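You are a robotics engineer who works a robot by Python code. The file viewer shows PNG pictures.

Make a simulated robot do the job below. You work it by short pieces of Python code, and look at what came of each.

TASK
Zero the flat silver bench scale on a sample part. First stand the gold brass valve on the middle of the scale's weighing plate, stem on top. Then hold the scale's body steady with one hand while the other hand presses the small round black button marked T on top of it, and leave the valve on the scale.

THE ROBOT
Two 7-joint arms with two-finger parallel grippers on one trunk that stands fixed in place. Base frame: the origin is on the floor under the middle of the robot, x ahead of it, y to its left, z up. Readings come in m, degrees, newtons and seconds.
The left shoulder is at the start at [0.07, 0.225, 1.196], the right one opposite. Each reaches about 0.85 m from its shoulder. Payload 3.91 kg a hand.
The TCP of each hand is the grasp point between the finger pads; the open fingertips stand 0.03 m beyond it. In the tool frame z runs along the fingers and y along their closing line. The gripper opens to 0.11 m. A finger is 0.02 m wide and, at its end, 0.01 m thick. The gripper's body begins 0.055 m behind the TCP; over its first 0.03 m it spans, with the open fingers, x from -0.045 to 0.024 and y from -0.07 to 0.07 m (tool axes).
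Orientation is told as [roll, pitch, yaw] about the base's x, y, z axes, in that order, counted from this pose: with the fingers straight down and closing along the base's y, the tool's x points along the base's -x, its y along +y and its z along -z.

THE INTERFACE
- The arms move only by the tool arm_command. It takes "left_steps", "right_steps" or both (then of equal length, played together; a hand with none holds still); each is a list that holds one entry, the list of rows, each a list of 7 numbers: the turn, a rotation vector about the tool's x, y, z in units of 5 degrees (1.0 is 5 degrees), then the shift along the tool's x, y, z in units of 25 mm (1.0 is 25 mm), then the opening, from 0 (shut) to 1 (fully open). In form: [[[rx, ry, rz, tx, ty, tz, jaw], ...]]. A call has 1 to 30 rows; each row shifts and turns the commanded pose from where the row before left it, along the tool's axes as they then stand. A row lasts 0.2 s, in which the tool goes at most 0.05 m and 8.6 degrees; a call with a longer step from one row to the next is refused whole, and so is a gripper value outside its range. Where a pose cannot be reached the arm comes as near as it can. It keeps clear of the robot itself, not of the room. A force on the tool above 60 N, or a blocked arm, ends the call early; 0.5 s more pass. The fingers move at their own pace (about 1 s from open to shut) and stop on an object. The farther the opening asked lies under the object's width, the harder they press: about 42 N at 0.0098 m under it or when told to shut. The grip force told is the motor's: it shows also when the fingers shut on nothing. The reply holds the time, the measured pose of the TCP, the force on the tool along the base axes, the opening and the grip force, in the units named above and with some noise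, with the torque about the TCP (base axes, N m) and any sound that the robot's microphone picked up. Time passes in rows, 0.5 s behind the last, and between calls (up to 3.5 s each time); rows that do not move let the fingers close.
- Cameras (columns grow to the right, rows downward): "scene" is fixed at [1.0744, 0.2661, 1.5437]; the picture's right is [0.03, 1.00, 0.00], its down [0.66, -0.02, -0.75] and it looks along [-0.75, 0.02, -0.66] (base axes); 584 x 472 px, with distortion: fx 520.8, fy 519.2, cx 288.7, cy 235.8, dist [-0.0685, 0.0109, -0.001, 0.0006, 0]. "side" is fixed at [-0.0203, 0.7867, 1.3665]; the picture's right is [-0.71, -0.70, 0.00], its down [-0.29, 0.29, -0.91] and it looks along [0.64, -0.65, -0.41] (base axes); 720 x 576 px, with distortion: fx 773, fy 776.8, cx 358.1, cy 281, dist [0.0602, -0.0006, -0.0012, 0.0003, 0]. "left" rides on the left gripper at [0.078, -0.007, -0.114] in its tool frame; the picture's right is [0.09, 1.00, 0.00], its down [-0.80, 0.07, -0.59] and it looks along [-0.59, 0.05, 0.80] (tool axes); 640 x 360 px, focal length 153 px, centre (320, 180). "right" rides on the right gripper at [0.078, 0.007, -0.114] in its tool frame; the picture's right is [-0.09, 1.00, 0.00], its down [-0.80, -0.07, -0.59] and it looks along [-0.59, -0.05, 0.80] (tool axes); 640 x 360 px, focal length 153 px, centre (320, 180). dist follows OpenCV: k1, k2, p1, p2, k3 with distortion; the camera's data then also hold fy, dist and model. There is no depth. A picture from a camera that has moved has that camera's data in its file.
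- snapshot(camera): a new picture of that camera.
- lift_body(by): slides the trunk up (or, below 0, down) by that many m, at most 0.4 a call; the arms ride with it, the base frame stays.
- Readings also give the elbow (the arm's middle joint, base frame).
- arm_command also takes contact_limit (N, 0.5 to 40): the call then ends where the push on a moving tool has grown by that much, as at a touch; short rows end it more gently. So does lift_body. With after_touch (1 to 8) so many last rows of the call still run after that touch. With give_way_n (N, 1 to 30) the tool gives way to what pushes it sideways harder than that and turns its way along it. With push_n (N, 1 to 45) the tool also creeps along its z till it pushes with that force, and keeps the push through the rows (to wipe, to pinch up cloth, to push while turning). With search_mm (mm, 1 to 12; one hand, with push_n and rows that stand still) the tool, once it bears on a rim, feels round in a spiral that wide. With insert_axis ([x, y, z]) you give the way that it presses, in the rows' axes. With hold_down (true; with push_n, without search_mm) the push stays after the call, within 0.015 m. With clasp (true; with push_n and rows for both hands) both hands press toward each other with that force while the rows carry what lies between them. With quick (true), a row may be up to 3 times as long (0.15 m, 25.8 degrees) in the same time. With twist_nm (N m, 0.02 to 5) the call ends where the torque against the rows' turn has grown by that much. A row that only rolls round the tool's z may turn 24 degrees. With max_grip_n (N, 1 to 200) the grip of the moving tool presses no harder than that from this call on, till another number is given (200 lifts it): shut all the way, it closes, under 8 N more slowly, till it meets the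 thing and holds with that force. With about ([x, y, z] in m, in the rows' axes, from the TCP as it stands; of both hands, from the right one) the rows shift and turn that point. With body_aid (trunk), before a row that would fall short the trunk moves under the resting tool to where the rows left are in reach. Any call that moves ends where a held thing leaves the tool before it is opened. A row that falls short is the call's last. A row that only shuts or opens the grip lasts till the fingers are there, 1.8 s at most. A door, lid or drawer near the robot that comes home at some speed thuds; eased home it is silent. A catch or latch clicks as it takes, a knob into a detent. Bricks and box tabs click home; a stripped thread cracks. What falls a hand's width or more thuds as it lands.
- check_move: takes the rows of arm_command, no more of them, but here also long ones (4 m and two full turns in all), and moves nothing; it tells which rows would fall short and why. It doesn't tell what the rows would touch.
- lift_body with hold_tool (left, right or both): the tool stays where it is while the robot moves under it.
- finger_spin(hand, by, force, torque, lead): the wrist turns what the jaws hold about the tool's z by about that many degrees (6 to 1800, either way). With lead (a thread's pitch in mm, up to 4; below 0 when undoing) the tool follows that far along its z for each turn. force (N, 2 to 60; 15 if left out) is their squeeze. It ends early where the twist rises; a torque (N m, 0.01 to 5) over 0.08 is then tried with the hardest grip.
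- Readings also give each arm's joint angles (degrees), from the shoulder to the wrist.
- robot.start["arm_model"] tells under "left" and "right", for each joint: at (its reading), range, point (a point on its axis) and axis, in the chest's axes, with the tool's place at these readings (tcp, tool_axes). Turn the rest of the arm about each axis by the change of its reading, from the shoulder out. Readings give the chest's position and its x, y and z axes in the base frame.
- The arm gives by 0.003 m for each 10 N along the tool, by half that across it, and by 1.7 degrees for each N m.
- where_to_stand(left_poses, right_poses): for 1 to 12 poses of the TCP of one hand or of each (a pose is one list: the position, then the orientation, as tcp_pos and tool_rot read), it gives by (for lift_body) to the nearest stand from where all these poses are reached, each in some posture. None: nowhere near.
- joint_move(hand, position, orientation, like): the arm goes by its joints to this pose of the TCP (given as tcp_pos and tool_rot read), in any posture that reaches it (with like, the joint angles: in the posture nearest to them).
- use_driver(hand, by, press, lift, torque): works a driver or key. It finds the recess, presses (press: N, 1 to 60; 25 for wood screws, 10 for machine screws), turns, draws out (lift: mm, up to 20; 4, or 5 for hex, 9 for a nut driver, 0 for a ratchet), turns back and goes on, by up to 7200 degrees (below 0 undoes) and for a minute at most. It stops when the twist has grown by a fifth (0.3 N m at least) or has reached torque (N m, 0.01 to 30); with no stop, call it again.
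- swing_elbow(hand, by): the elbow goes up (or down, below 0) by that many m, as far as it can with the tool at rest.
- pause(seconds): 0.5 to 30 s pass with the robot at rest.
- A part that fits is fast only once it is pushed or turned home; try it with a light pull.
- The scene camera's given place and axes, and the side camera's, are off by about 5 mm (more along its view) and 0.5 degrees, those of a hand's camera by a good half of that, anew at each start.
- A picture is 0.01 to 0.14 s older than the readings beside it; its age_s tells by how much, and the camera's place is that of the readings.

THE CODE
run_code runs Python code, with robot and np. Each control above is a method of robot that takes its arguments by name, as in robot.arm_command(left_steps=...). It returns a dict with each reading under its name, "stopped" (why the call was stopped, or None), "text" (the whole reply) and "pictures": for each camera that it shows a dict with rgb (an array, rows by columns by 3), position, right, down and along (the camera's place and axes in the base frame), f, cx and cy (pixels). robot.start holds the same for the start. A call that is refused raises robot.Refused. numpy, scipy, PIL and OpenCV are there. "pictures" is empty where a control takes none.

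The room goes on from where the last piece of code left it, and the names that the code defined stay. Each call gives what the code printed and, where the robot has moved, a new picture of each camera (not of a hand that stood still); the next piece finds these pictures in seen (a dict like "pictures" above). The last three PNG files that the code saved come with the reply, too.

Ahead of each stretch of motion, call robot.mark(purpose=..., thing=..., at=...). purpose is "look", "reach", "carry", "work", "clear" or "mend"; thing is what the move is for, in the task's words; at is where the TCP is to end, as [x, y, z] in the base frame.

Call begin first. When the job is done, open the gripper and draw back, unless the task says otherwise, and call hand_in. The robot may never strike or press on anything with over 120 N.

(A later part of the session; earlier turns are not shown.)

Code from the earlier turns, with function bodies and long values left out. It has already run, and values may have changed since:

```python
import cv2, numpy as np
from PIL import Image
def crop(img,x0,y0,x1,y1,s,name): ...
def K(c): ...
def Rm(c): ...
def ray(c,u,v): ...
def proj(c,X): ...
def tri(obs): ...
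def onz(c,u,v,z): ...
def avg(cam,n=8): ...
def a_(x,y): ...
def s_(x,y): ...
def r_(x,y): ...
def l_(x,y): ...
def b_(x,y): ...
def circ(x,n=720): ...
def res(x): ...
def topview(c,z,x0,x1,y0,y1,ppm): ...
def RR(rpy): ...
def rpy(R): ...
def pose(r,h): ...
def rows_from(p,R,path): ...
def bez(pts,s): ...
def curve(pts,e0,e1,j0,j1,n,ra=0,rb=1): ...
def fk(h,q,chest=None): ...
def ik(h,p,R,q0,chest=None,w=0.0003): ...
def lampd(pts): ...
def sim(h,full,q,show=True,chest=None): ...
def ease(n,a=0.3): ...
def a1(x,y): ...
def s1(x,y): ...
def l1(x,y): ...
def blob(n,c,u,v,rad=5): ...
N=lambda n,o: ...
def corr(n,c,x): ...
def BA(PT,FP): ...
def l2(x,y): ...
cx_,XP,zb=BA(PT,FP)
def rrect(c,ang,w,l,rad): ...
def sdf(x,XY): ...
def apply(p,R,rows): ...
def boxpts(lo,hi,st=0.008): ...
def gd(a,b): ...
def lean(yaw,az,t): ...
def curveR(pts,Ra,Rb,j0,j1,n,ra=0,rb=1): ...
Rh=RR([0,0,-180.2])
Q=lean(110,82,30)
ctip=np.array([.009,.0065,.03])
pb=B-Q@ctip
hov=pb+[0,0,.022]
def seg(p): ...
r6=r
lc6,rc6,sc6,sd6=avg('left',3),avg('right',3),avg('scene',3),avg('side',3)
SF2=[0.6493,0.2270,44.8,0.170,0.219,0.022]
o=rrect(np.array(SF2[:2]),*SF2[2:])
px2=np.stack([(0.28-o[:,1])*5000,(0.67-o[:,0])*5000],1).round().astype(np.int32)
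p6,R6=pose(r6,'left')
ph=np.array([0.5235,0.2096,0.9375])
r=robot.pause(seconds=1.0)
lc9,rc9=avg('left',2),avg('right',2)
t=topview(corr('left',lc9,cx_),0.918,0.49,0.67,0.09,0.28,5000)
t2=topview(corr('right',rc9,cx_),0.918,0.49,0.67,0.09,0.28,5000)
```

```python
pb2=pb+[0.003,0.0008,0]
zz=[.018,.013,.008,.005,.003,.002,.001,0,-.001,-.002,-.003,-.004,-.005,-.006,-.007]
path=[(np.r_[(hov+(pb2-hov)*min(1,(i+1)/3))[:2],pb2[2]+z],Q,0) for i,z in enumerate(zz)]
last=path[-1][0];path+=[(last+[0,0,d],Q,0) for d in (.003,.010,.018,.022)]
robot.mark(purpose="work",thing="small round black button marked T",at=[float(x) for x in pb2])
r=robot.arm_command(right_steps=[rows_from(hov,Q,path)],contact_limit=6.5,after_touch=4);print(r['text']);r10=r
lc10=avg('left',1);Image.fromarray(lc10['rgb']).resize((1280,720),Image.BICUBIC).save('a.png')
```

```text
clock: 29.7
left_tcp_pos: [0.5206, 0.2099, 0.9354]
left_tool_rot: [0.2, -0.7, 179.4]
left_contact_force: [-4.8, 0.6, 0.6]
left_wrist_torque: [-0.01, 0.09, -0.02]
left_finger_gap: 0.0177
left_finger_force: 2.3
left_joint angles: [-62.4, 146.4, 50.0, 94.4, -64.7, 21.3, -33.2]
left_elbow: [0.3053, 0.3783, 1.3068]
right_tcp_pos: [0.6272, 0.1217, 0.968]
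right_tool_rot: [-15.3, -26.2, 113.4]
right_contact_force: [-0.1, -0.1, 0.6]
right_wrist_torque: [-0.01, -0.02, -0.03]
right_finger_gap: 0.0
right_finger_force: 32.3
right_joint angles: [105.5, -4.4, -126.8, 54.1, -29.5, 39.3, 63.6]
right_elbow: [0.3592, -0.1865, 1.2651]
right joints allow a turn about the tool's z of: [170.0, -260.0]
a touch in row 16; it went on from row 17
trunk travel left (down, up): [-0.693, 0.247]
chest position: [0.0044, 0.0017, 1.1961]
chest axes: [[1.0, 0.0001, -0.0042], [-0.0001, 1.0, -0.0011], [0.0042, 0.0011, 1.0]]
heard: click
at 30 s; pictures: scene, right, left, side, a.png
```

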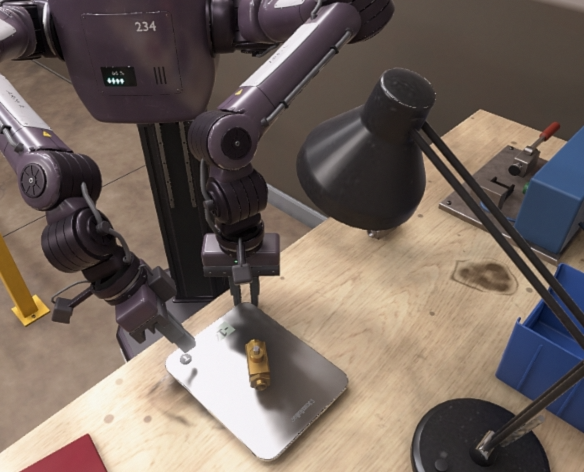

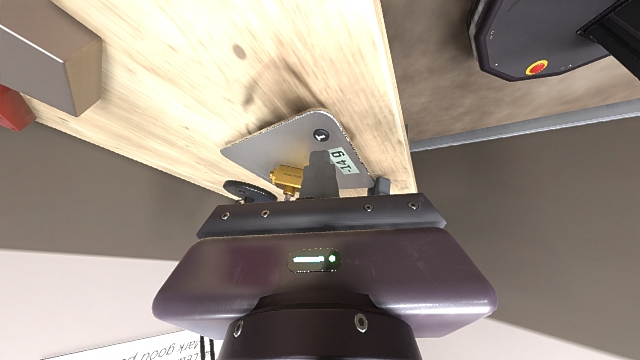

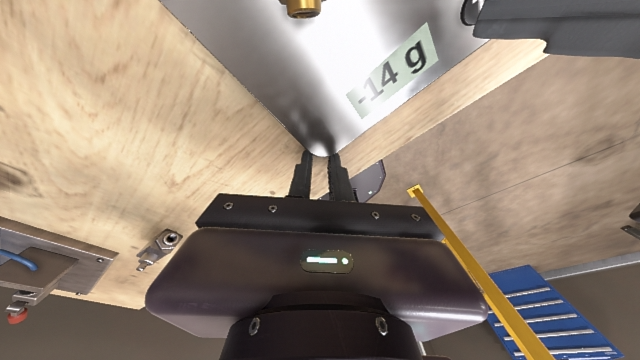

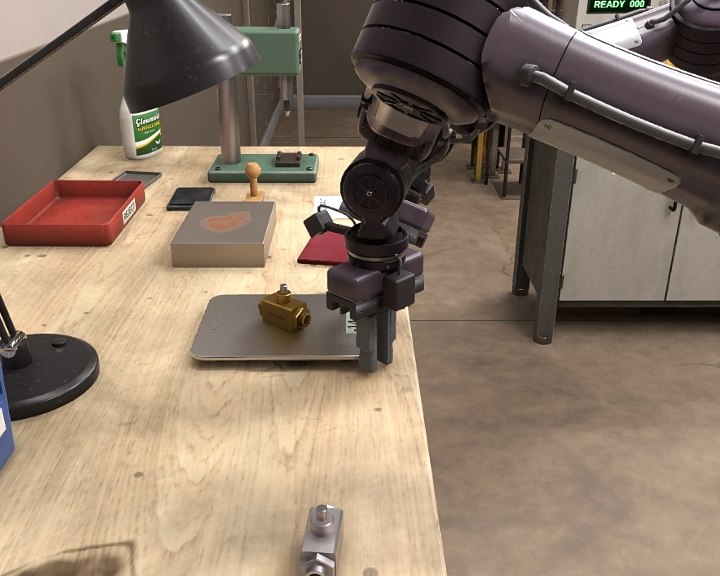

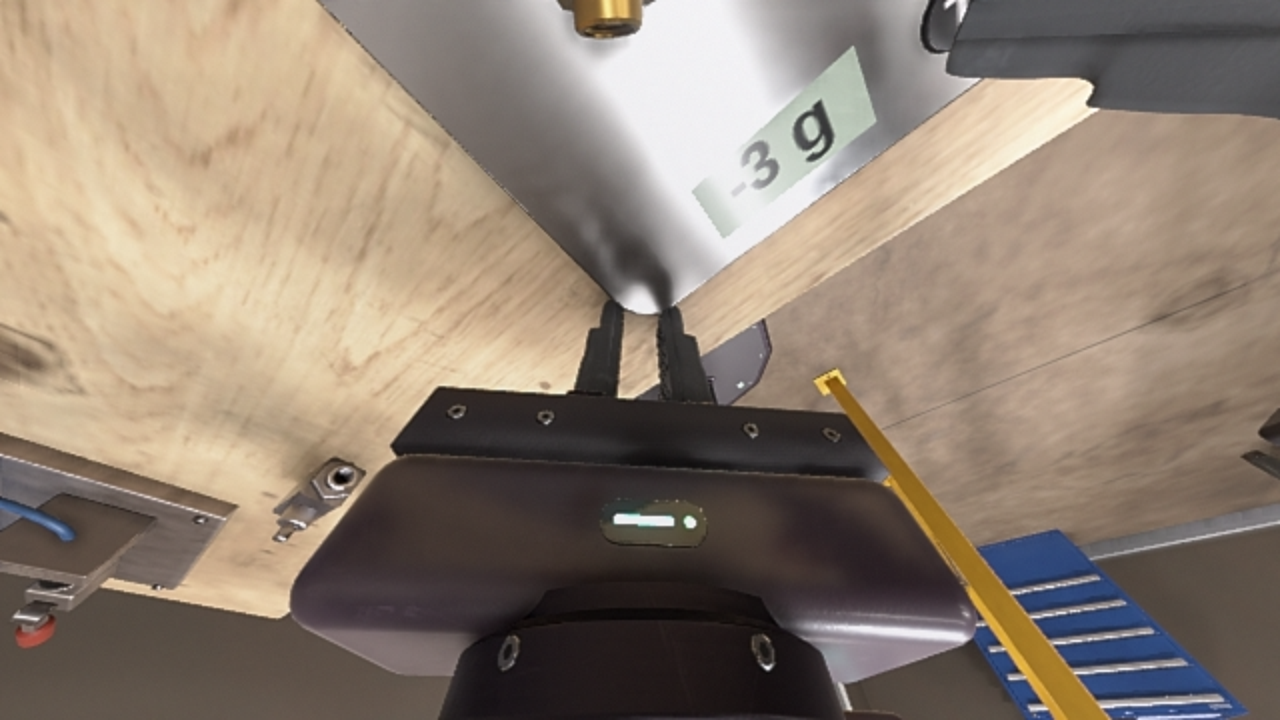

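```python
r=robot.pause(seconds=0.5);print(r['text']);r11=r
lc11,rc11=avg('left',2),avg('right',2)
t=topview(corr('left',lc11,cx_),0.918,0.49,0.67,0.09,0.28,5000);cv2.polylines(t,[px2],True,(255,0,0),1)
t2=topview(corr('right',rc11,cx_),0.918,0.49,0.67,0.09,0.28,5000);cv2.polylines(t2,[px2],True,(255,0,0),1)
Image.fromarray(np.hstack([t,t2])).save('a.png')
```

```text
clock: 31.0
left_tcp_pos: [0.5211, 0.2104, 0.9358]
left_tool_rot: [0.2, -0.5, 179.7]
left_contact_force: [-3.7, 1.5, 2.1]
left_mean force: [-3.68, 0.6, 1.69]
left_wrist_torque: [0.02, 0.1, 0.01]
left_finger_gap: 0.0
left_finger_force: 11.4
left_joint angles: [-62.3, 146.3, 50.0, 94.5, -64.7, 21.1, -32.9]
left_elbow: [0.3062, 0.3803, 1.3055]
right_tcp_pos: [0.6272, 0.1218, 0.968]
right_tool_rot: [-15.3, -26.2, 113.4]
right_contact_force: [-0.2, -0.4, -0.1]
right_mean force: [0.23, -0.57, 0.13]
right_wrist_torque: [0.01, 0.01, 0.0]
right_finger_gap: 0.0
right_finger_force: 32.7
right_joint angles: [105.5, -4.4, -126.8, 54.2, -29.5, 39.3, 63.6]
right_elbow: [0.3592, -0.1865, 1.2651]
trunk travel left (down, up): [-0.693, 0.247]
chest position: [0.0045, 0.0019, 1.1961]
chest axes: [[1.0, 0.0001, -0.0042], [-0.0001, 1.0, -0.0014], [0.0042, 0.0014, 1.0]]
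at 31 s; pictures: scene, left, side, a.png
```

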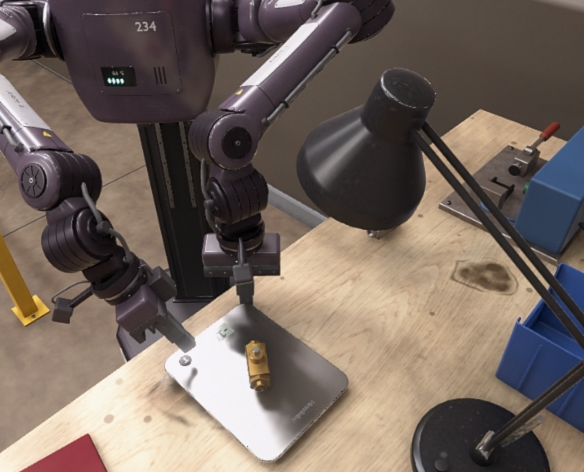

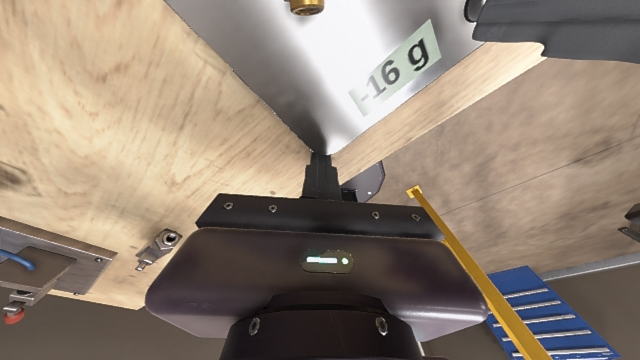

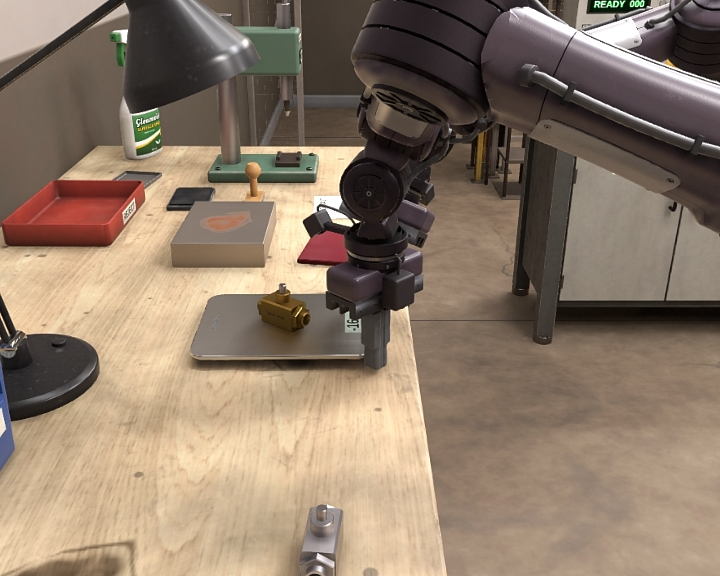

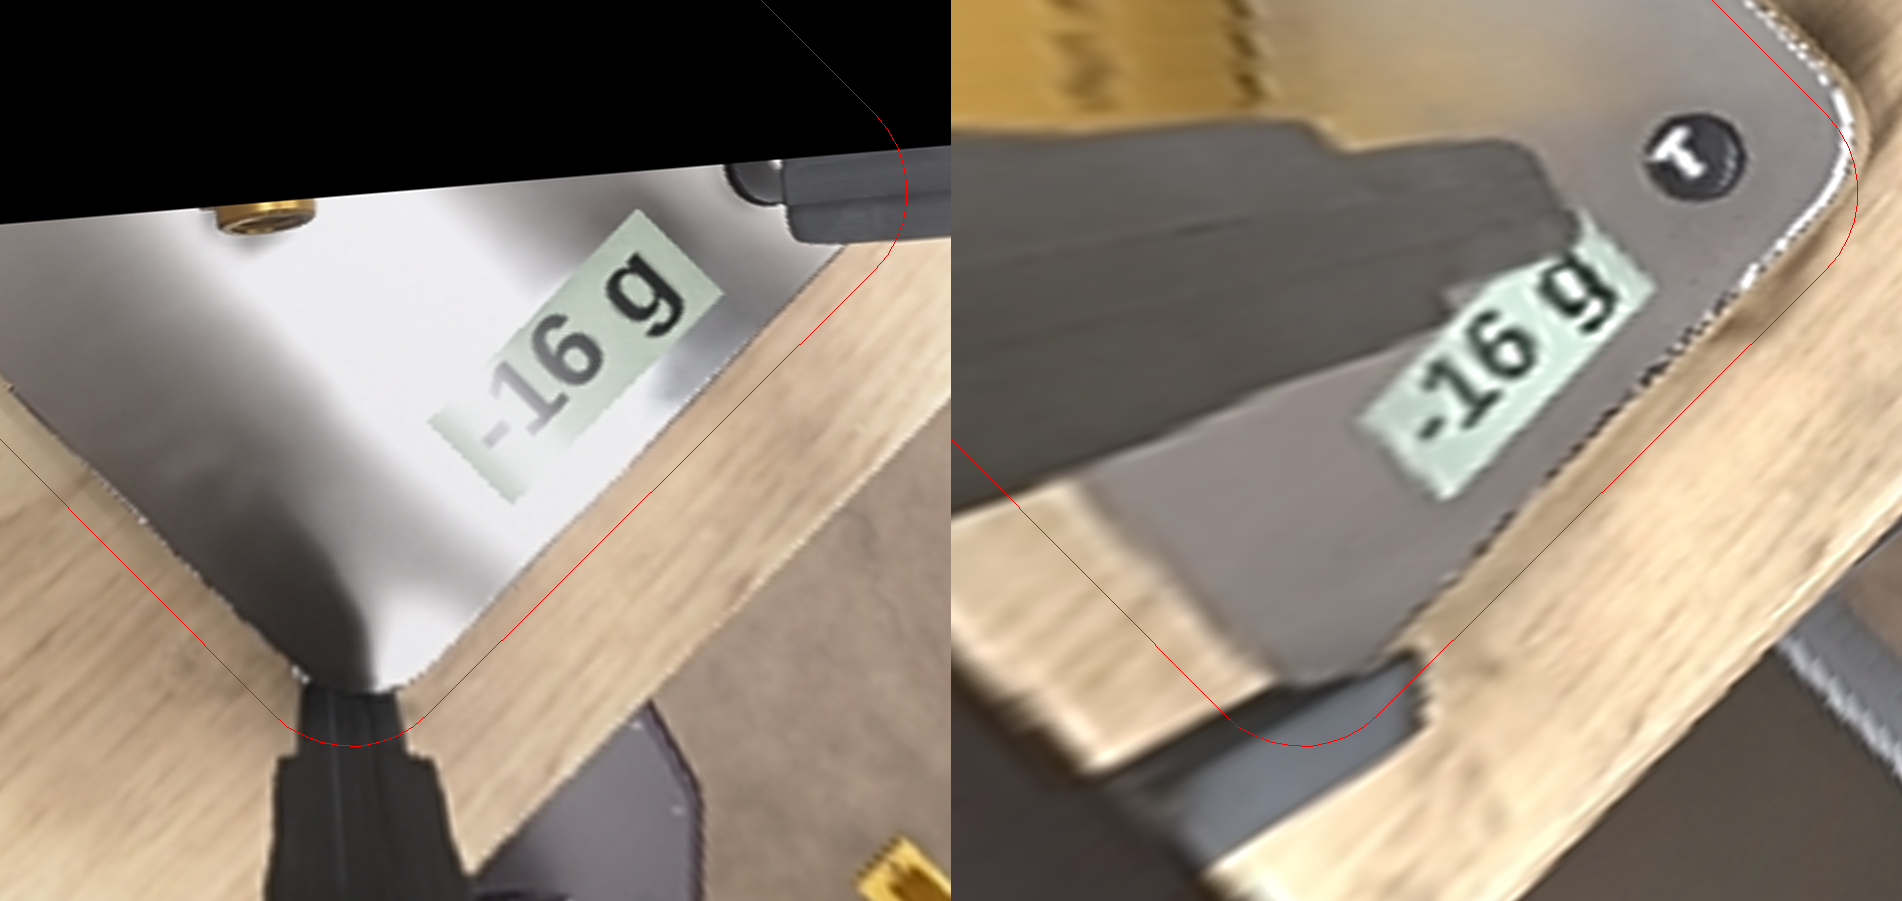

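```python
r=robot.pause(seconds=1.0);print(r['text']);r12=r
lc12,rc12=avg('left',2),avg('right',2)
t=topview(corr('left',lc12,cx_),0.918,0.49,0.67,0.09,0.28,5000);cv2.polylines(t,[px2],True,(255,0,0),1)
t2=topview(corr('right',rc12,cx_),0.918,0.49,0.67,0.09,0.28,5000);cv2.polylines(t2,[px2],True,(255,0,0),1)
Image.fromarray(np.hstack([t,t2])).save('a.png')
```

```text
clock: 32.0
left_tcp_pos: [0.5211, 0.2104, 0.9358]
left_tool_rot: [0.2, -0.5, 179.7]
left_contact_force: [-3.6, 1.2, 2.6]
left_mean force: [-3.84, 1.28, 1.29]
left_wrist_torque: [0.02, 0.06, 0.06]
left_finger_gap: 0.0
left_finger_force: 11.5
left_joint angles: [-62.3, 146.3, 50.0, 94.5, -64.7, 21.1, -32.9]
left_elbow: [0.3062, 0.3803, 1.3055]
right_tcp_pos: [0.6273, 0.1218, 0.968]
right_tool_rot: [-15.3, -26.2, 113.4]
right_contact_force: [-0.3, -0.2, 0.1]
right_mean force: [-0.38, -0.18, -0.14]
right_wrist_torque: [0.01, 0.04, 0.0]
right_finger_gap: 0.0
right_finger_force: 32.9
right_joint angles: [105.5, -4.4, -126.7, 54.2, -29.5, 39.3, 63.6]
right_elbow: [0.3592, -0.1865, 1.2651]
trunk travel left (down, up): [-0.693, 0.247]
chest position: [0.0045, 0.002, 1.1961]
chest axes: [[1.0, 0.0, -0.0043], [0.0, 1.0, -0.0014], [0.0043, 0.0014, 1.0]]
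at 32 s; pictures: scene, side, a.png
```

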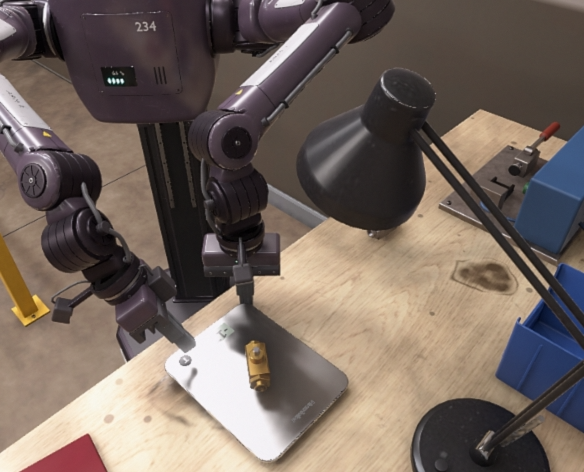

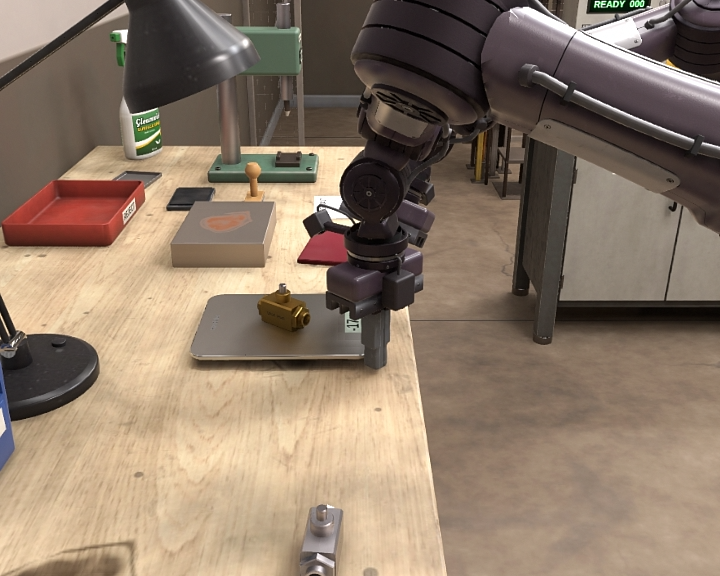

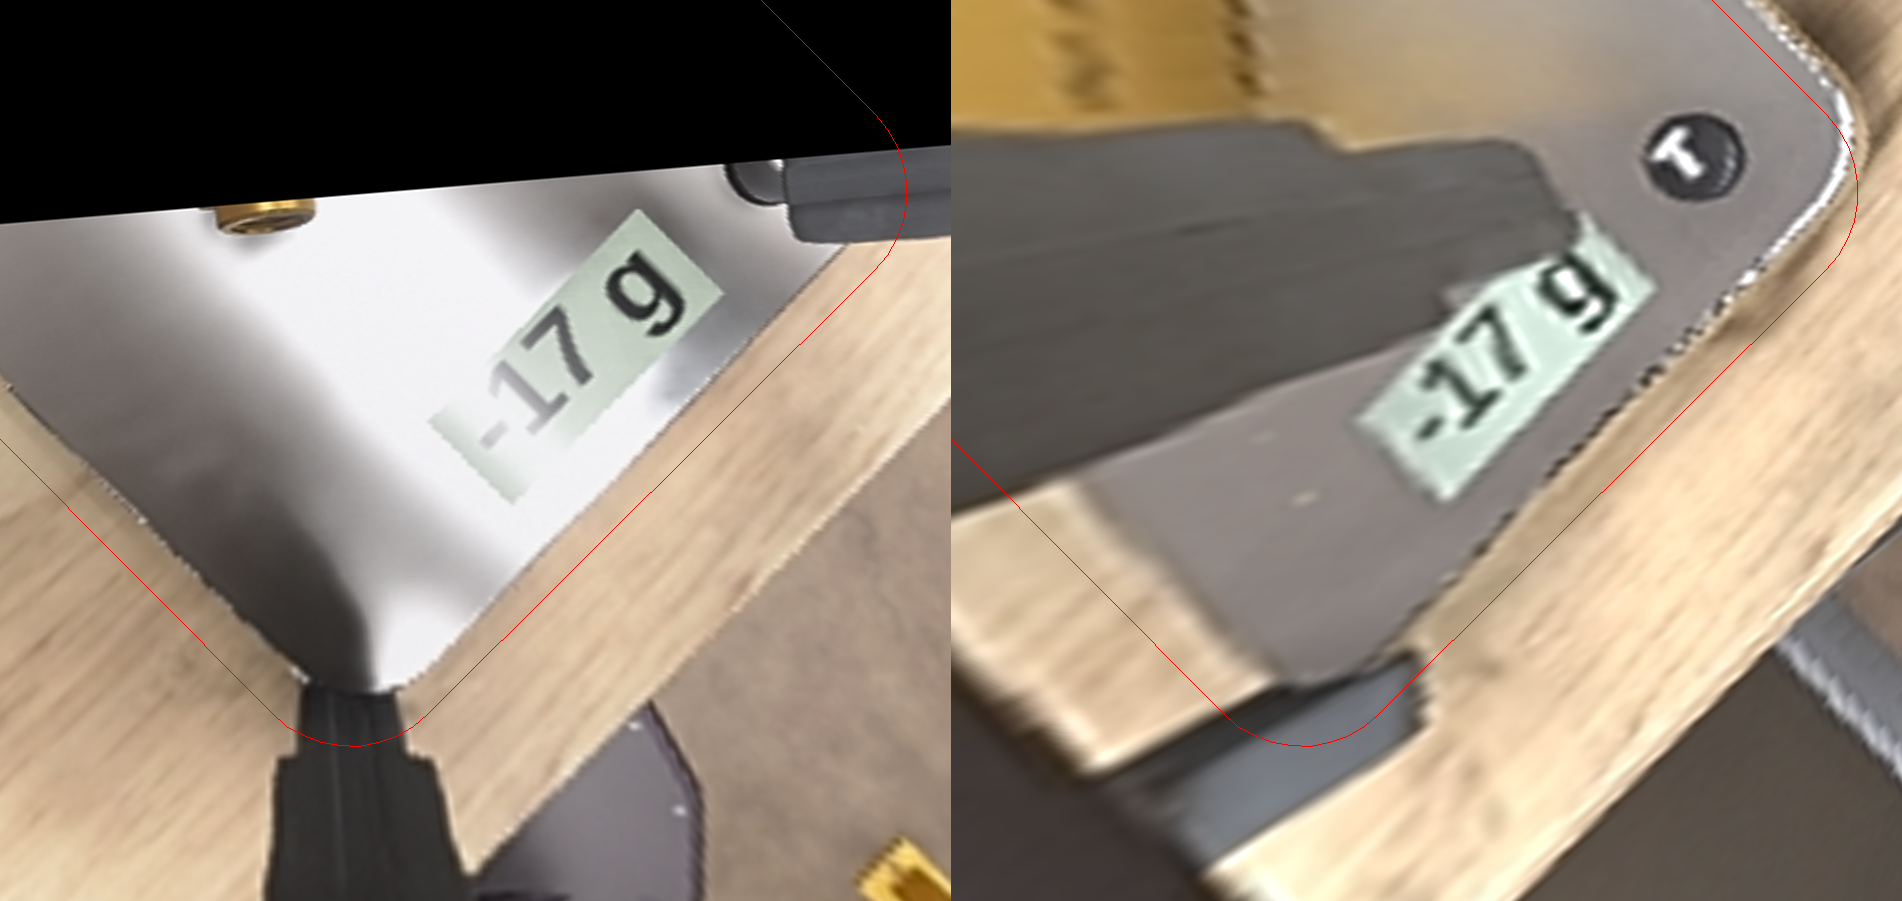

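```python
cl=np.array([0.5265,0.2101,0.9356]);top=np.array([0.5475,0.2103,0.9515])
wp=[[.521,.2101,.9356],[.517,.2101,.937],[.516,.2101,.944],[.517,.2101,.953],[.523,.2102,.958],[.534,.2102,.959],[.544,.2103,.957],[.5475,.2103,.954],top]
path=[(np.array(w),Rh,0) for w in wp];rows=rows_from(cl,Rh,path)
pb3=pb2+[0.0082,0.0005,0]
print(gd((top,Rh),pose(r12,'right')),gd((top,Rh),(pb3,Q)))
ck=robot.check_move(left_steps=[rows])['text'];print(ck)
if 'every row' in ck:
    robot.mark(purpose="mend",thing="scale's body",at=[0.5475,0.2103,0.9485])
    r=robot.arm_command(left_steps=[rows]);print(r['left_tcp_pos'],r['left_contact_force'],r['stopped'])
    if not r['stopped']:
        robot.mark(purpose="work",thing="scale's body",at=[0.5475,0.2103,0.9485])
        r=robot.arm_command(left_steps=[[[0,0,0,0,0,0,0.]]*6],push_n=7,hold_down=True);print(r['text']);r13=r
```

```text
0.0232451171878956 0.031626614576338065
every row is in reach
[0.5425, 0.2125, 0.9546] [-0.4, -0.3, 1.5] None
clock: 34.9
left_tcp_pos: [0.5429, 0.2119, 0.948]
left_tool_rot: [0.8, 0.2, 179.6]
left_contact_force: [-0.1, -1.6, 6.0]
left_mean force: [0.28, -0.24, 1.27]
left_still pressing with: 7
left_wrist_torque: [0.02, 0.03, 0.06]
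left_finger_gap: 0.0
left_finger_force: 11.7
left_joint angles: [-66.7, 145.5, 57.4, 88.6, -70.6, 19.5, -38.3]
left_elbow: [0.3087, 0.3802, 1.2899]
left hand out of reach, approached as far as the arm can: row 4 (row 4: joint 1, 2 at its end (1 is at the shoulder); short by 0.0 m and 0.0 degrees)
right_tcp_pos: [0.6271, 0.1218, 0.9683]
right_tool_rot: [-15.3, -26.2, 113.4]
right_contact_force: [0.9, -0.9, -0.6]
right_mean force: [-0.05, -0.13, 0.07]
right_wrist_torque: [0.0, 0.03, 0.0]
right_finger_gap: 0.0
right_finger_force: 32.5
right_joint angles: [105.5, -4.3, -126.7, 54.4, -29.5, 39.2, 63.6]
right_elbow: [0.3622, -0.1875, 1.2676]
left joints allow a turn about the tool's z of: [130.0, -210.0]
trunk travel left (down, up): [-0.693, 0.247]
chest position: [0.0055, 0.0017, 1.1979]
chest axes: [[1.0, -0.0001, -0.0045], [0.0001, 1.0, -0.0012], [0.0045, 0.0012, 1.0]]
at 35 s; pictures: scene, left, side
```

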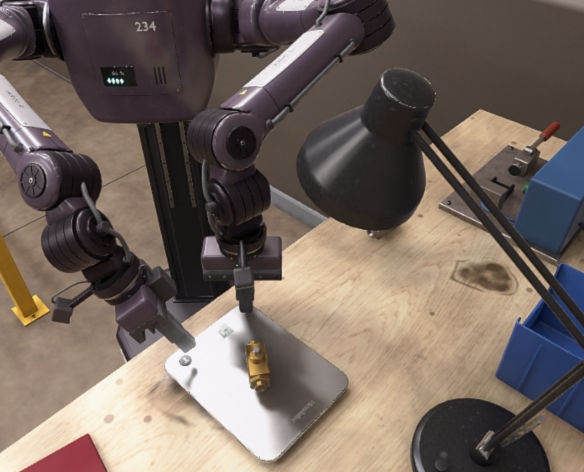

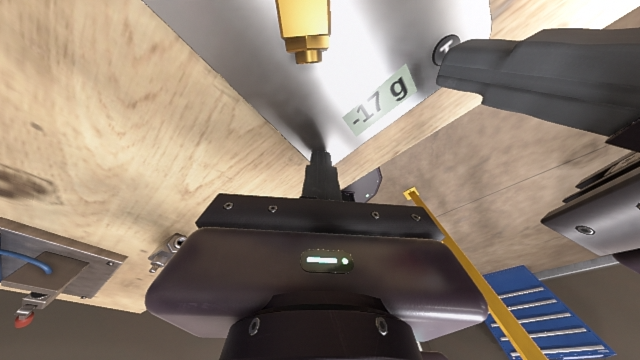

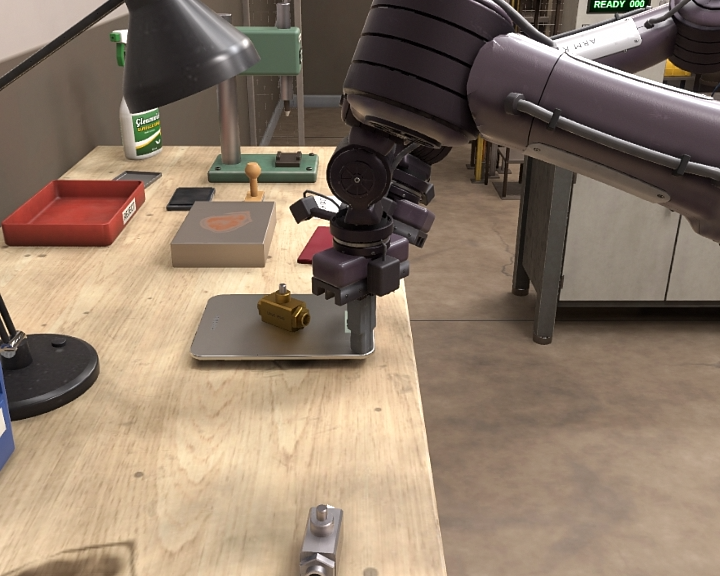

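```python
r=robot.pause(seconds=0.5);print(r['text']);r14=r
lc14,rc14=avg('left',2),avg('right',2)
t=topview(corr('left',lc14,cx_),0.918,0.49,0.67,0.09,0.28,5000)
t2=topview(corr('right',rc14,cx_),0.918,0.49,0.67,0.09,0.28,5000)
Image.fromarray(np.hstack([t,t2])).save('a.png')
p,R=pose(r14,'right');print(p+R@ctip,pb2)
```

```text
clock: 35.4
left_tcp_pos: [0.543, 0.2118, 0.948]
left_tool_rot: [0.8, 0.3, 179.7]
left_contact_force: [1.1, -0.8, 6.7]
left_mean force: [0.77, -1.17, 6.46]
left_still pressing with: 7
left_wrist_torque: [0.06, 0.03, 0.02]
left_finger_gap: 0.0
left_finger_force: 10.9
left_joint angles: [-65.7, 146.0, 55.9, 88.7, -69.7, 20.5, -37.9]
left_elbow: [0.3118, 0.3796, 1.2923]
right_tcp_pos: [0.6272, 0.1215, 0.9677]
right_tool_rot: [-15.3, -26.2, 113.4]
right_contact_force: [-0.2, 0.0, -0.2]
right_mean force: [-0.03, 0.09, 0.27]
right_wrist_torque: [-0.02, 0.04, 0.02]
right_finger_gap: 0.0
right_finger_force: 32.3
right_joint angles: [105.5, -4.4, -126.7, 54.2, -29.5, 39.3, 63.6]
right_elbow: [0.3608, -0.1845, 1.264]
trunk travel left (down, up): [-0.693, 0.247]
chest position: [0.004, 0.0012, 1.1968]
chest axes: [[1.0, -0.0001, -0.0045], [0.0001, 1.0, -0.0007], [0.0045, 0.0007, 1.0]]
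[0.6265 0.1272 0.9362] [0.6302 0.1232 0.952 ]
at 35 s; pictures: scene, side, a.png
```

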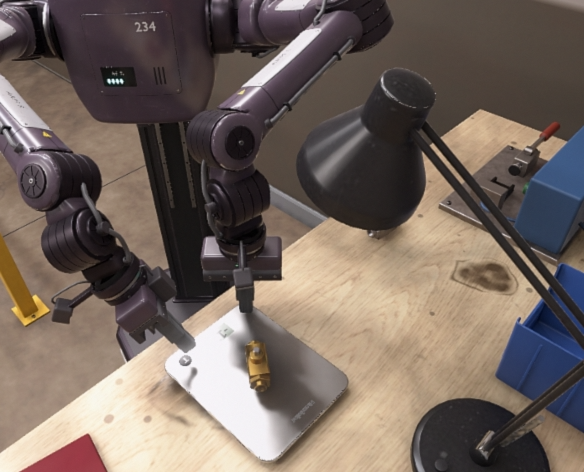

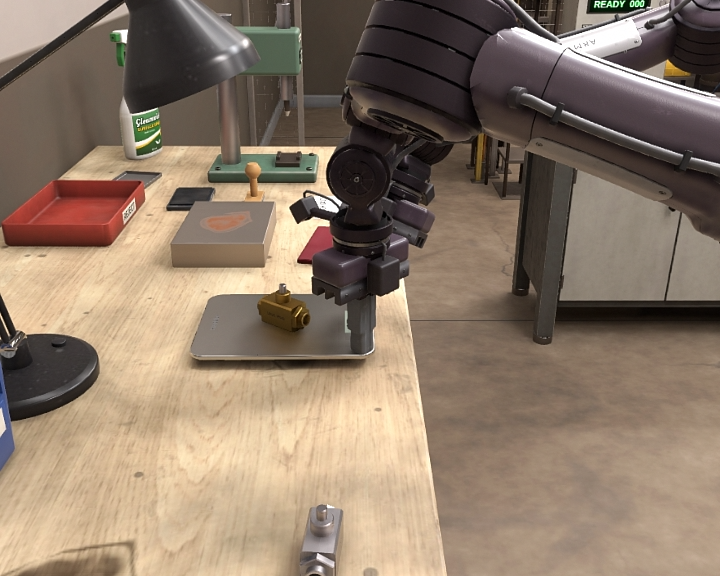

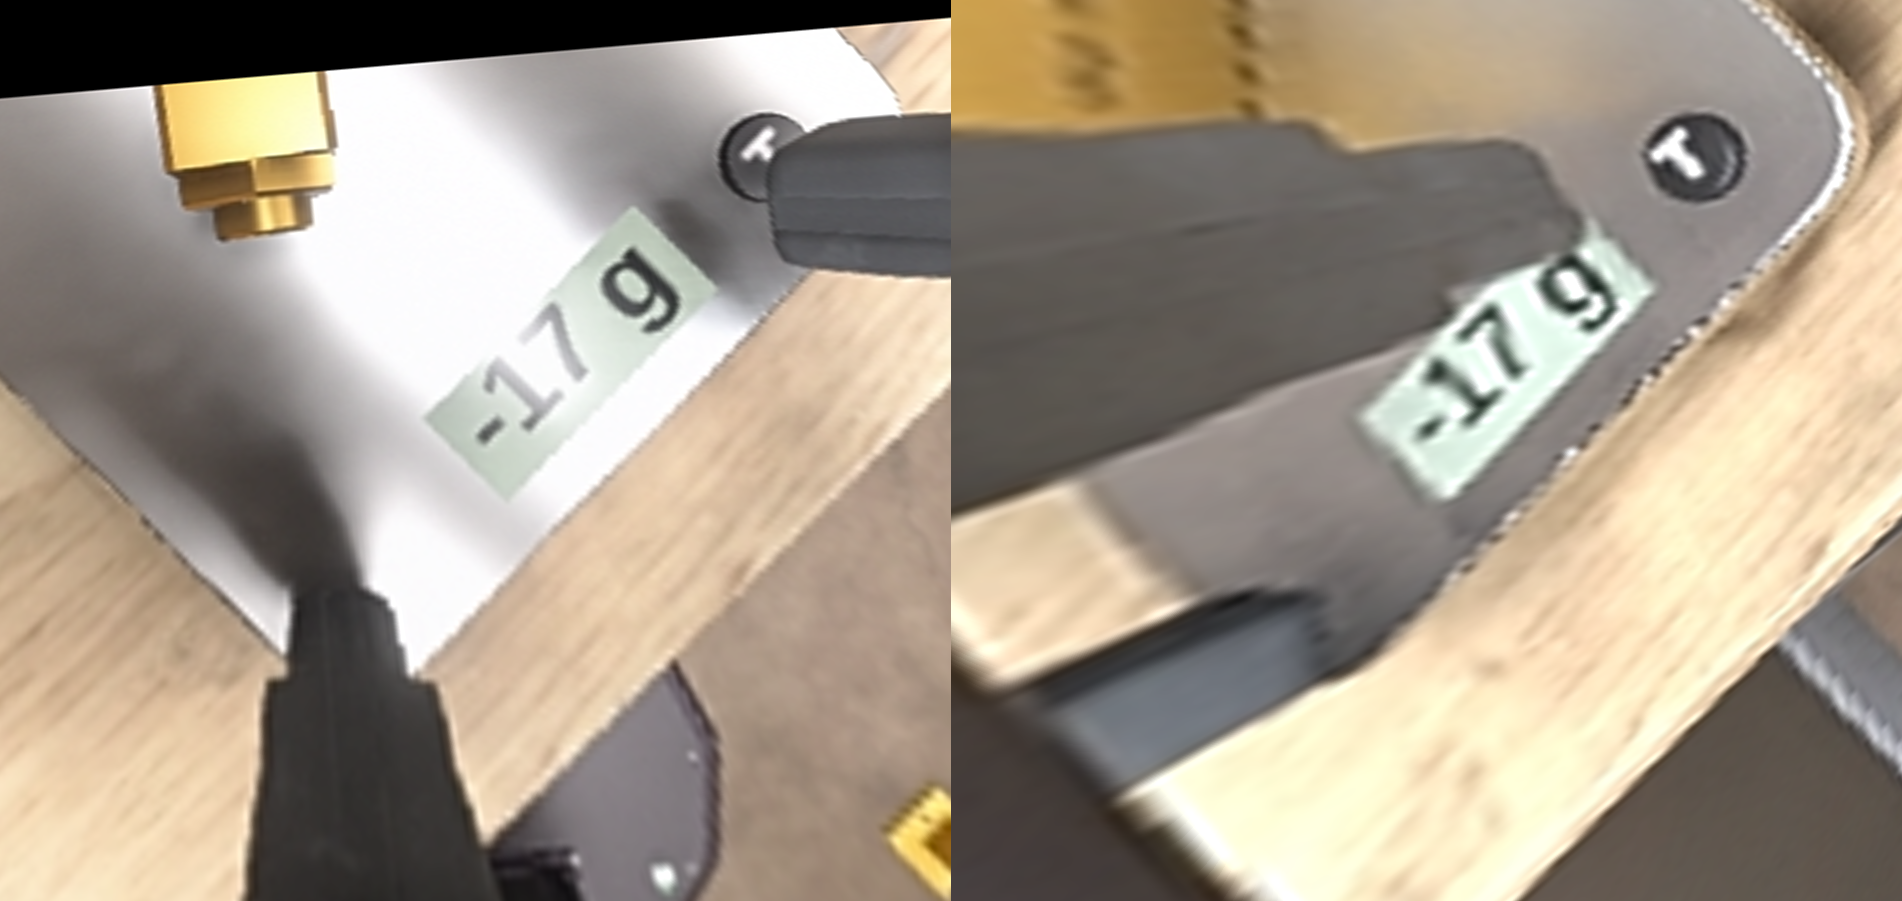

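```python
p,R=pose(r14,'right');d=np.array([0.010,0.001])
dz=[.002,.005,.009,.012,.014,.015,.016,.017,.018,.019,.020,.021,.022,.023,.024,.025]
path=[(np.r_[p[:2]+d*min(1,(i+1)/3),p[2]-z],Q,0) for i,z in enumerate(dz)]
last=path[-1][0];path+=[(last+[0,0,e],Q,0) for e in (.003,.010,.018,.022)]
robot.mark(purpose="work",thing="small round black button marked T",at=[float(p[0]+d[0]),float(p[1]+d[1]),0.949])
r=robot.arm_command(right_steps=[rows_from(p,Q,path)],contact_limit=6.5,after_touch=4);print(r['text']);r15=r
lc15=avg('left',1);Image.fromarray(lc15['rgb']).resize((1280,720),Image.BICUBIC).save('a.png')
```

```text
clock: 40.1
left_tcp_pos: [0.543, 0.2118, 0.948]
left_tool_rot: [0.8, 0.3, 179.7]
left_contact_force: [0.7, -0.9, 8.9]
left_still pressing with: 7
left_wrist_torque: [0.03, 0.03, -0.01]
left_finger_gap: 0.0
left_finger_force: 11.3
left_joint angles: [-65.7, 146.1, 55.9, 88.7, -69.6, 20.5, -37.8]
left_elbow: [0.3118, 0.3796, 1.2923]
right_tcp_pos: [0.6393, 0.1235, 0.9721]
right_tool_rot: [-15.3, -26.2, 113.4]
right_contact_force: [-0.3, 0.0, -0.1]
right_wrist_torque: [0.0, 0.01, 0.0]
right_finger_gap: 0.0
right_finger_force: 33.0
right_joint angles: [104.7, -6.4, -127.1, 49.4, -30.3, 41.8, 62.6]
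right_elbow: [0.361, -0.1741, 1.2608]
right joints allow a turn about the tool's z of: [160.0, -260.0]
a touch in row 15; it went on from row 17
trunk travel left (down, up): [-0.692, 0.248]
chest position: [0.004, 0.0014, 1.1969]
chest axes: [[1.0, 0.0, -0.0045], [0.0, 1.0, -0.0008], [0.0045, 0.0008, 1.0]]
heard: click
at 40 s; pictures: scene, right, side, a.png
```

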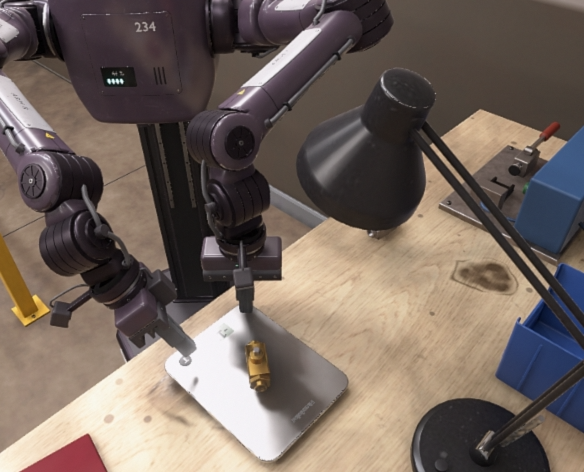

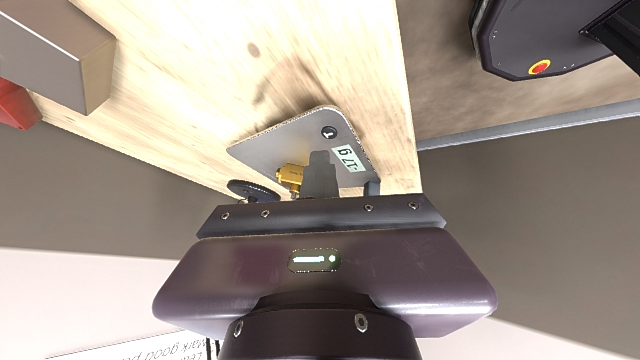

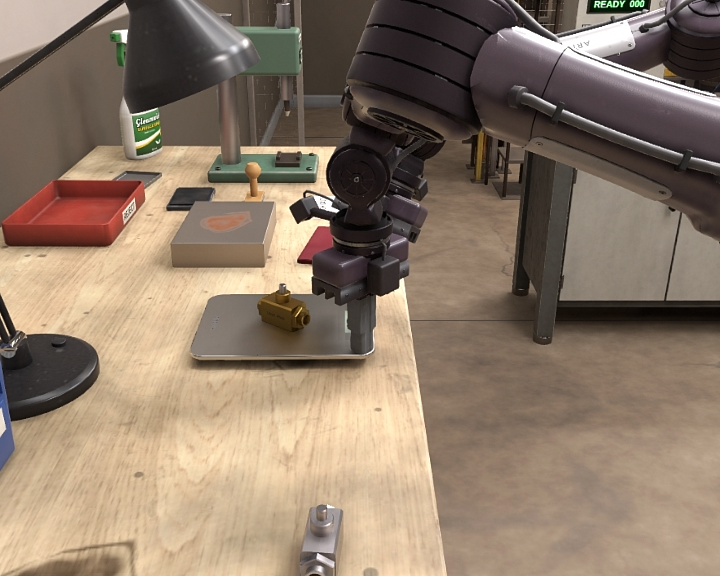

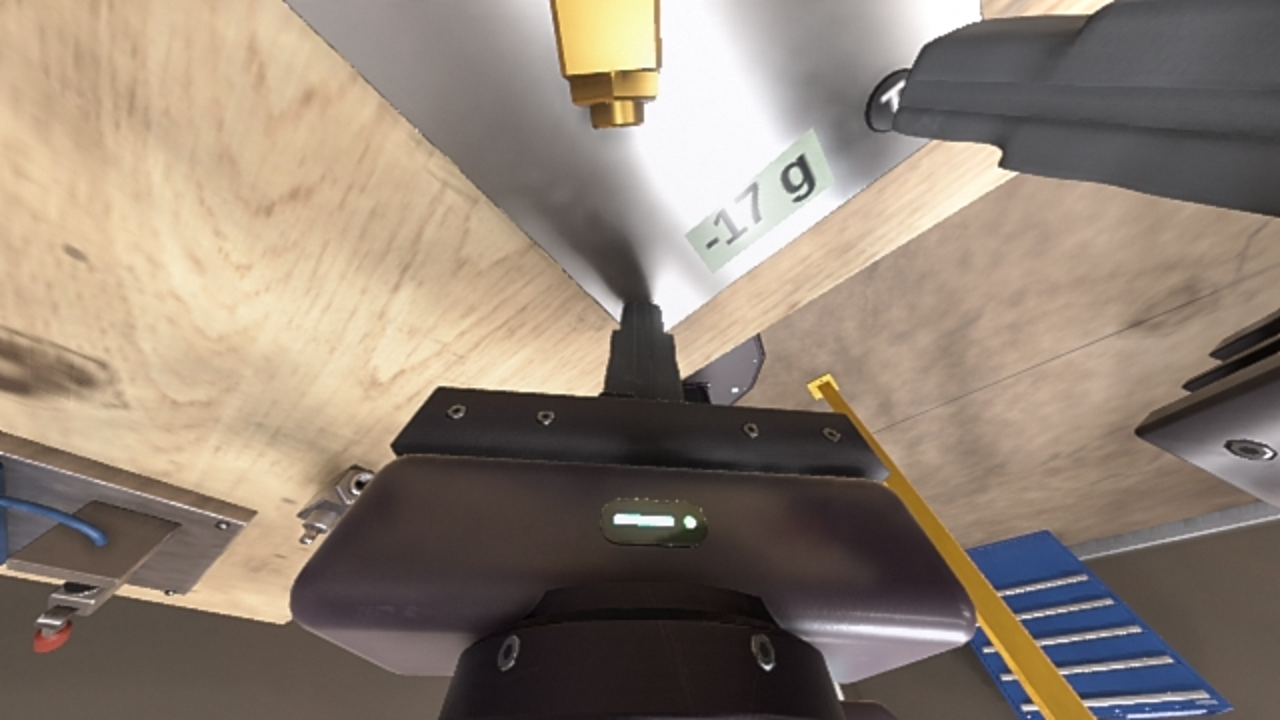

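```python
r=robot.pause(seconds=1.0);print(r['text']);r16=r
lc16,rc16=avg('left',3),avg('right',3)
crop(rc16['rgb'],290,95,390,190,10,'b.png');crop(lc16['rgb'],330,0,520,145,6,'c.png')
```

```text
clock: 41.1
left_tcp_pos: [0.543, 0.2118, 0.948]
left_tool_rot: [0.8, 0.2, 179.7]
left_contact_force: [-0.4, -0.9, 6.1]
left_mean force: [0.63, -1.25, 7.2]
left_still pressing with: 7
left_wrist_torque: [0.0, 0.02, 0.0]
left_finger_gap: 0.0
left_finger_force: 11.6
left_joint angles: [-65.6, 146.1, 55.8, 88.7, -69.6, 20.6, -37.8]
left_elbow: [0.3118, 0.3796, 1.2923]
right_tcp_pos: [0.6396, 0.1236, 0.9717]
right_tool_rot: [-15.3, -26.2, 113.4]
right_contact_force: [0.1, -0.3, -0.5]
right_mean force: [0.17, 0.06, 0.15]
right_wrist_torque: [-0.02, -0.03, 0.02]
right_finger_gap: 0.0
right_finger_force: 31.7
right_joint angles: [104.6, -6.4, -127.1, 49.4, -30.3, 41.8, 62.5]
right_elbow: [0.3585, -0.1745, 1.2614]
trunk travel left (down, up): [-0.692, 0.248]
chest position: [0.0042, 0.0014, 1.1968]
chest axes: [[1.0, 0.0, -0.0046], [0.0, 1.0, -0.0008], [0.0046, 0.0008, 1.0]]
at 41 s; pictures: scene, side, b.png, c.png
```

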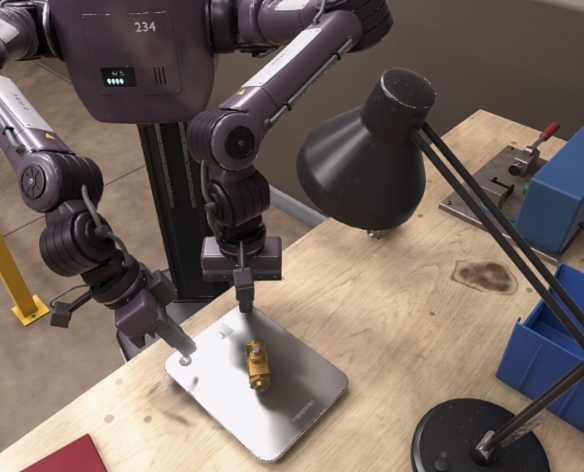

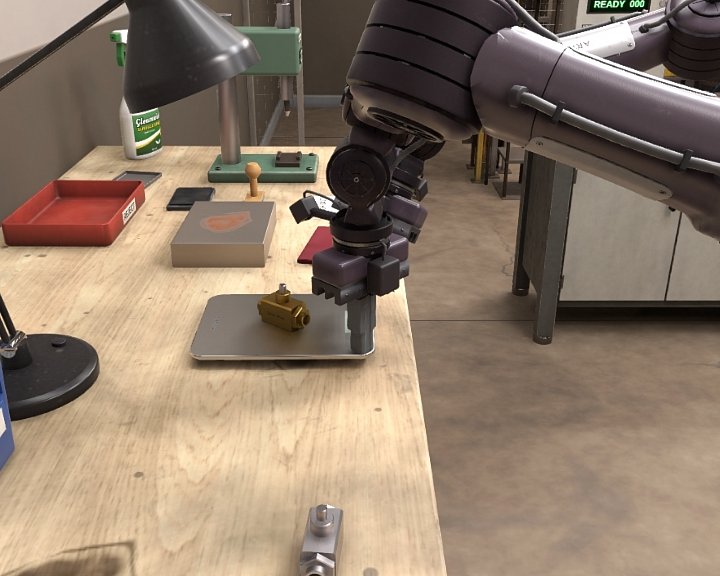

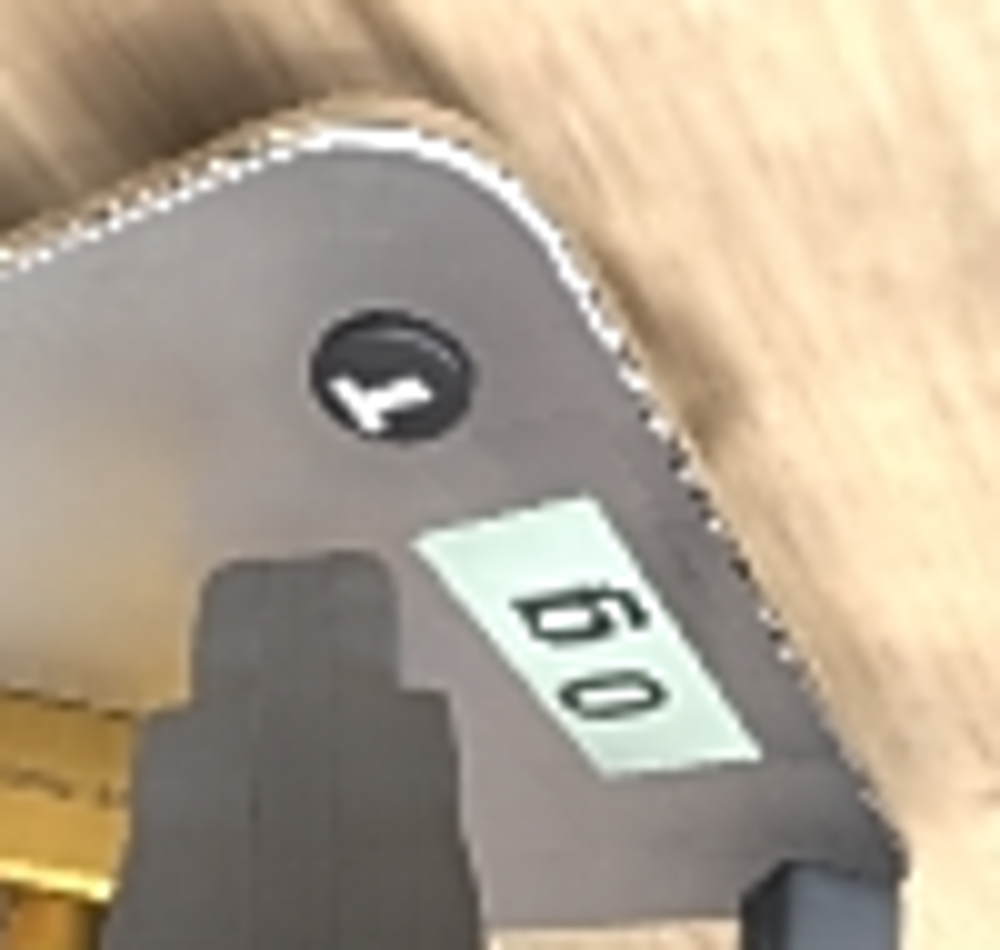

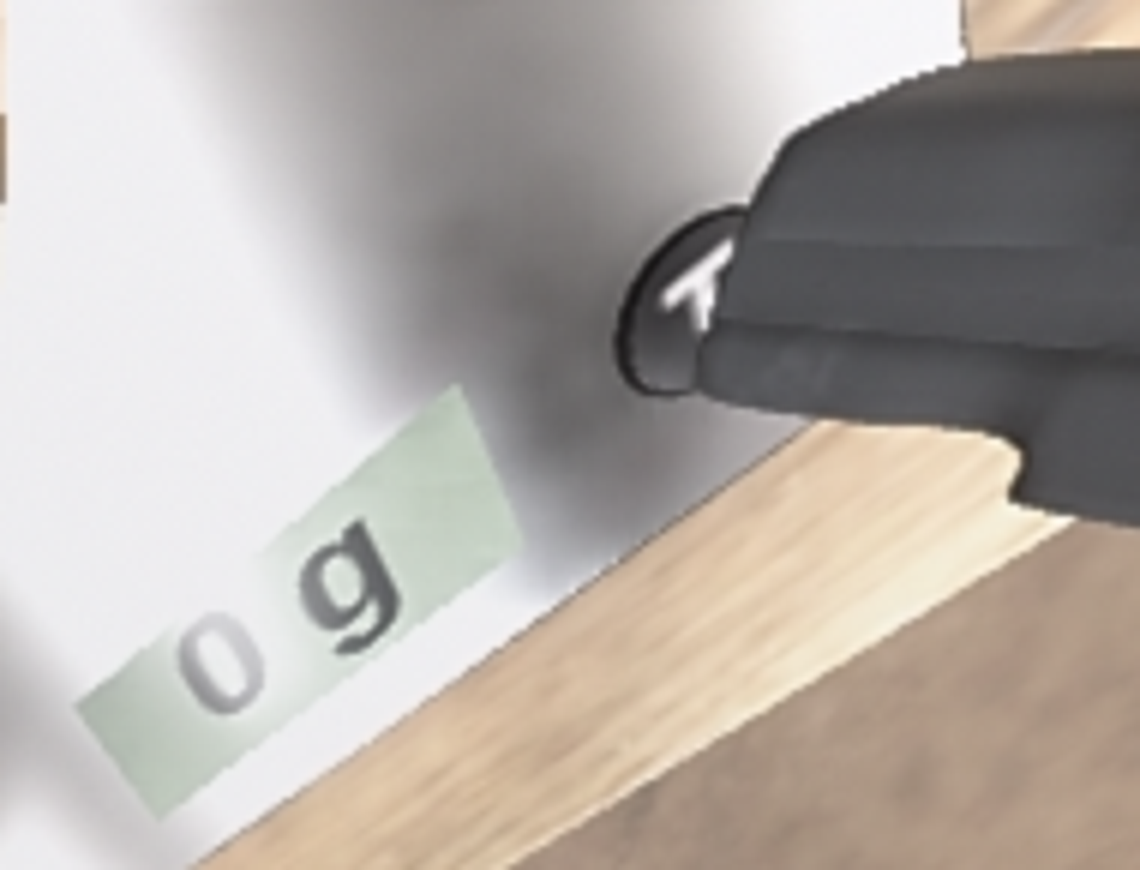

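```python
a,Ra=pose(r16,'left');b,Rb=pose(r16,'right')
ea=np.array([0.43,0.215,1.05]);eb=np.array([0.575,0.0,1.08])
pl=curveR([a,a+[0,0,.05],ea],Ra,Ra,0,0,10);pr=curveR([b,b+[0,-.03,.05],eb],Rb,Rb,0,0,10)
js=[0,0,0,.2,.4,.6,.8,1,1,1]
pl=[(p,R,j) for (p,R,_),j in zip(pl,js)];pr=[(p,R,j) for (p,R,_),j in zip(pr,js)]
rl,rr=rows_from(a,Ra,pl),rows_from(b,Rb,pr)
dmin=min(gd(x,y) for x,y in zip(pl,pr))
ck=robot.check_move(left_steps=[rl],right_steps=[rr])['text'];print(ck,dmin)
if 'every row' in ck and dmin>0.025:
    robot.mark(purpose="clear",thing="flat silver bench scale",at=[float(x) for x in ea])
    r=robot.arm_command(left_steps=[rl],right_steps=[rr]);print(r['text'])
    sdE,scE=avg('side',3),avg('scene',3)
    crop(sdE['rgb'],180,270,400,380,5,'a.png');crop(scE['rgb'],150,285,360,470,5,'b.png')
```

```text
every row is in reach 0.03901993650228291
clock: 43.6
left_tcp_pos: [0.4294, 0.2152, 1.0467]
left_tool_rot: [0.6, 0.0, 179.6]
left_contact_force: [-0.1, 0.7, -0.2]
left_wrist_torque: [-0.02, 0.02, 0.0]
left_finger_gap: 0.11
left_finger_force: 0.1
left_joint angles: [-39.0, 135.6, 50.0, 117.4, -73.0, 29.9, -25.4]
left_elbow: [0.2206, 0.4226, 1.365]
right_tcp_pos: [0.5743, -0.0004, 1.0804]
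right_tool_rot: [-15.2, -26.2, 113.6]
right_contact_force: [-0.5, 0.2, -0.1]
right_wrist_torque: [0.02, -0.02, -0.01]
right_finger_gap: 0.1104
right_finger_force: 0.0
right_joint angles: [124.5, 21.9, -122.5, 85.1, -38.1, 39.5, 60.7]
right_elbow: [0.3122, -0.324, 1.3489]
left joints allow a turn about the tool's z of: [150.0, -200.0]
right joints allow a turn about the tool's z of: [130.0, -250.0]
trunk travel left (down, up): [-0.692, 0.248]
chest position: [0.0039, 0.0014, 1.1968]
chest axes: [[1.0, 0.0, -0.0045], [0.0, 1.0, -0.0008], [0.0045, 0.0008, 1.0]]
at 44 s; pictures: scene, right, left, side, a.png, b.png
```

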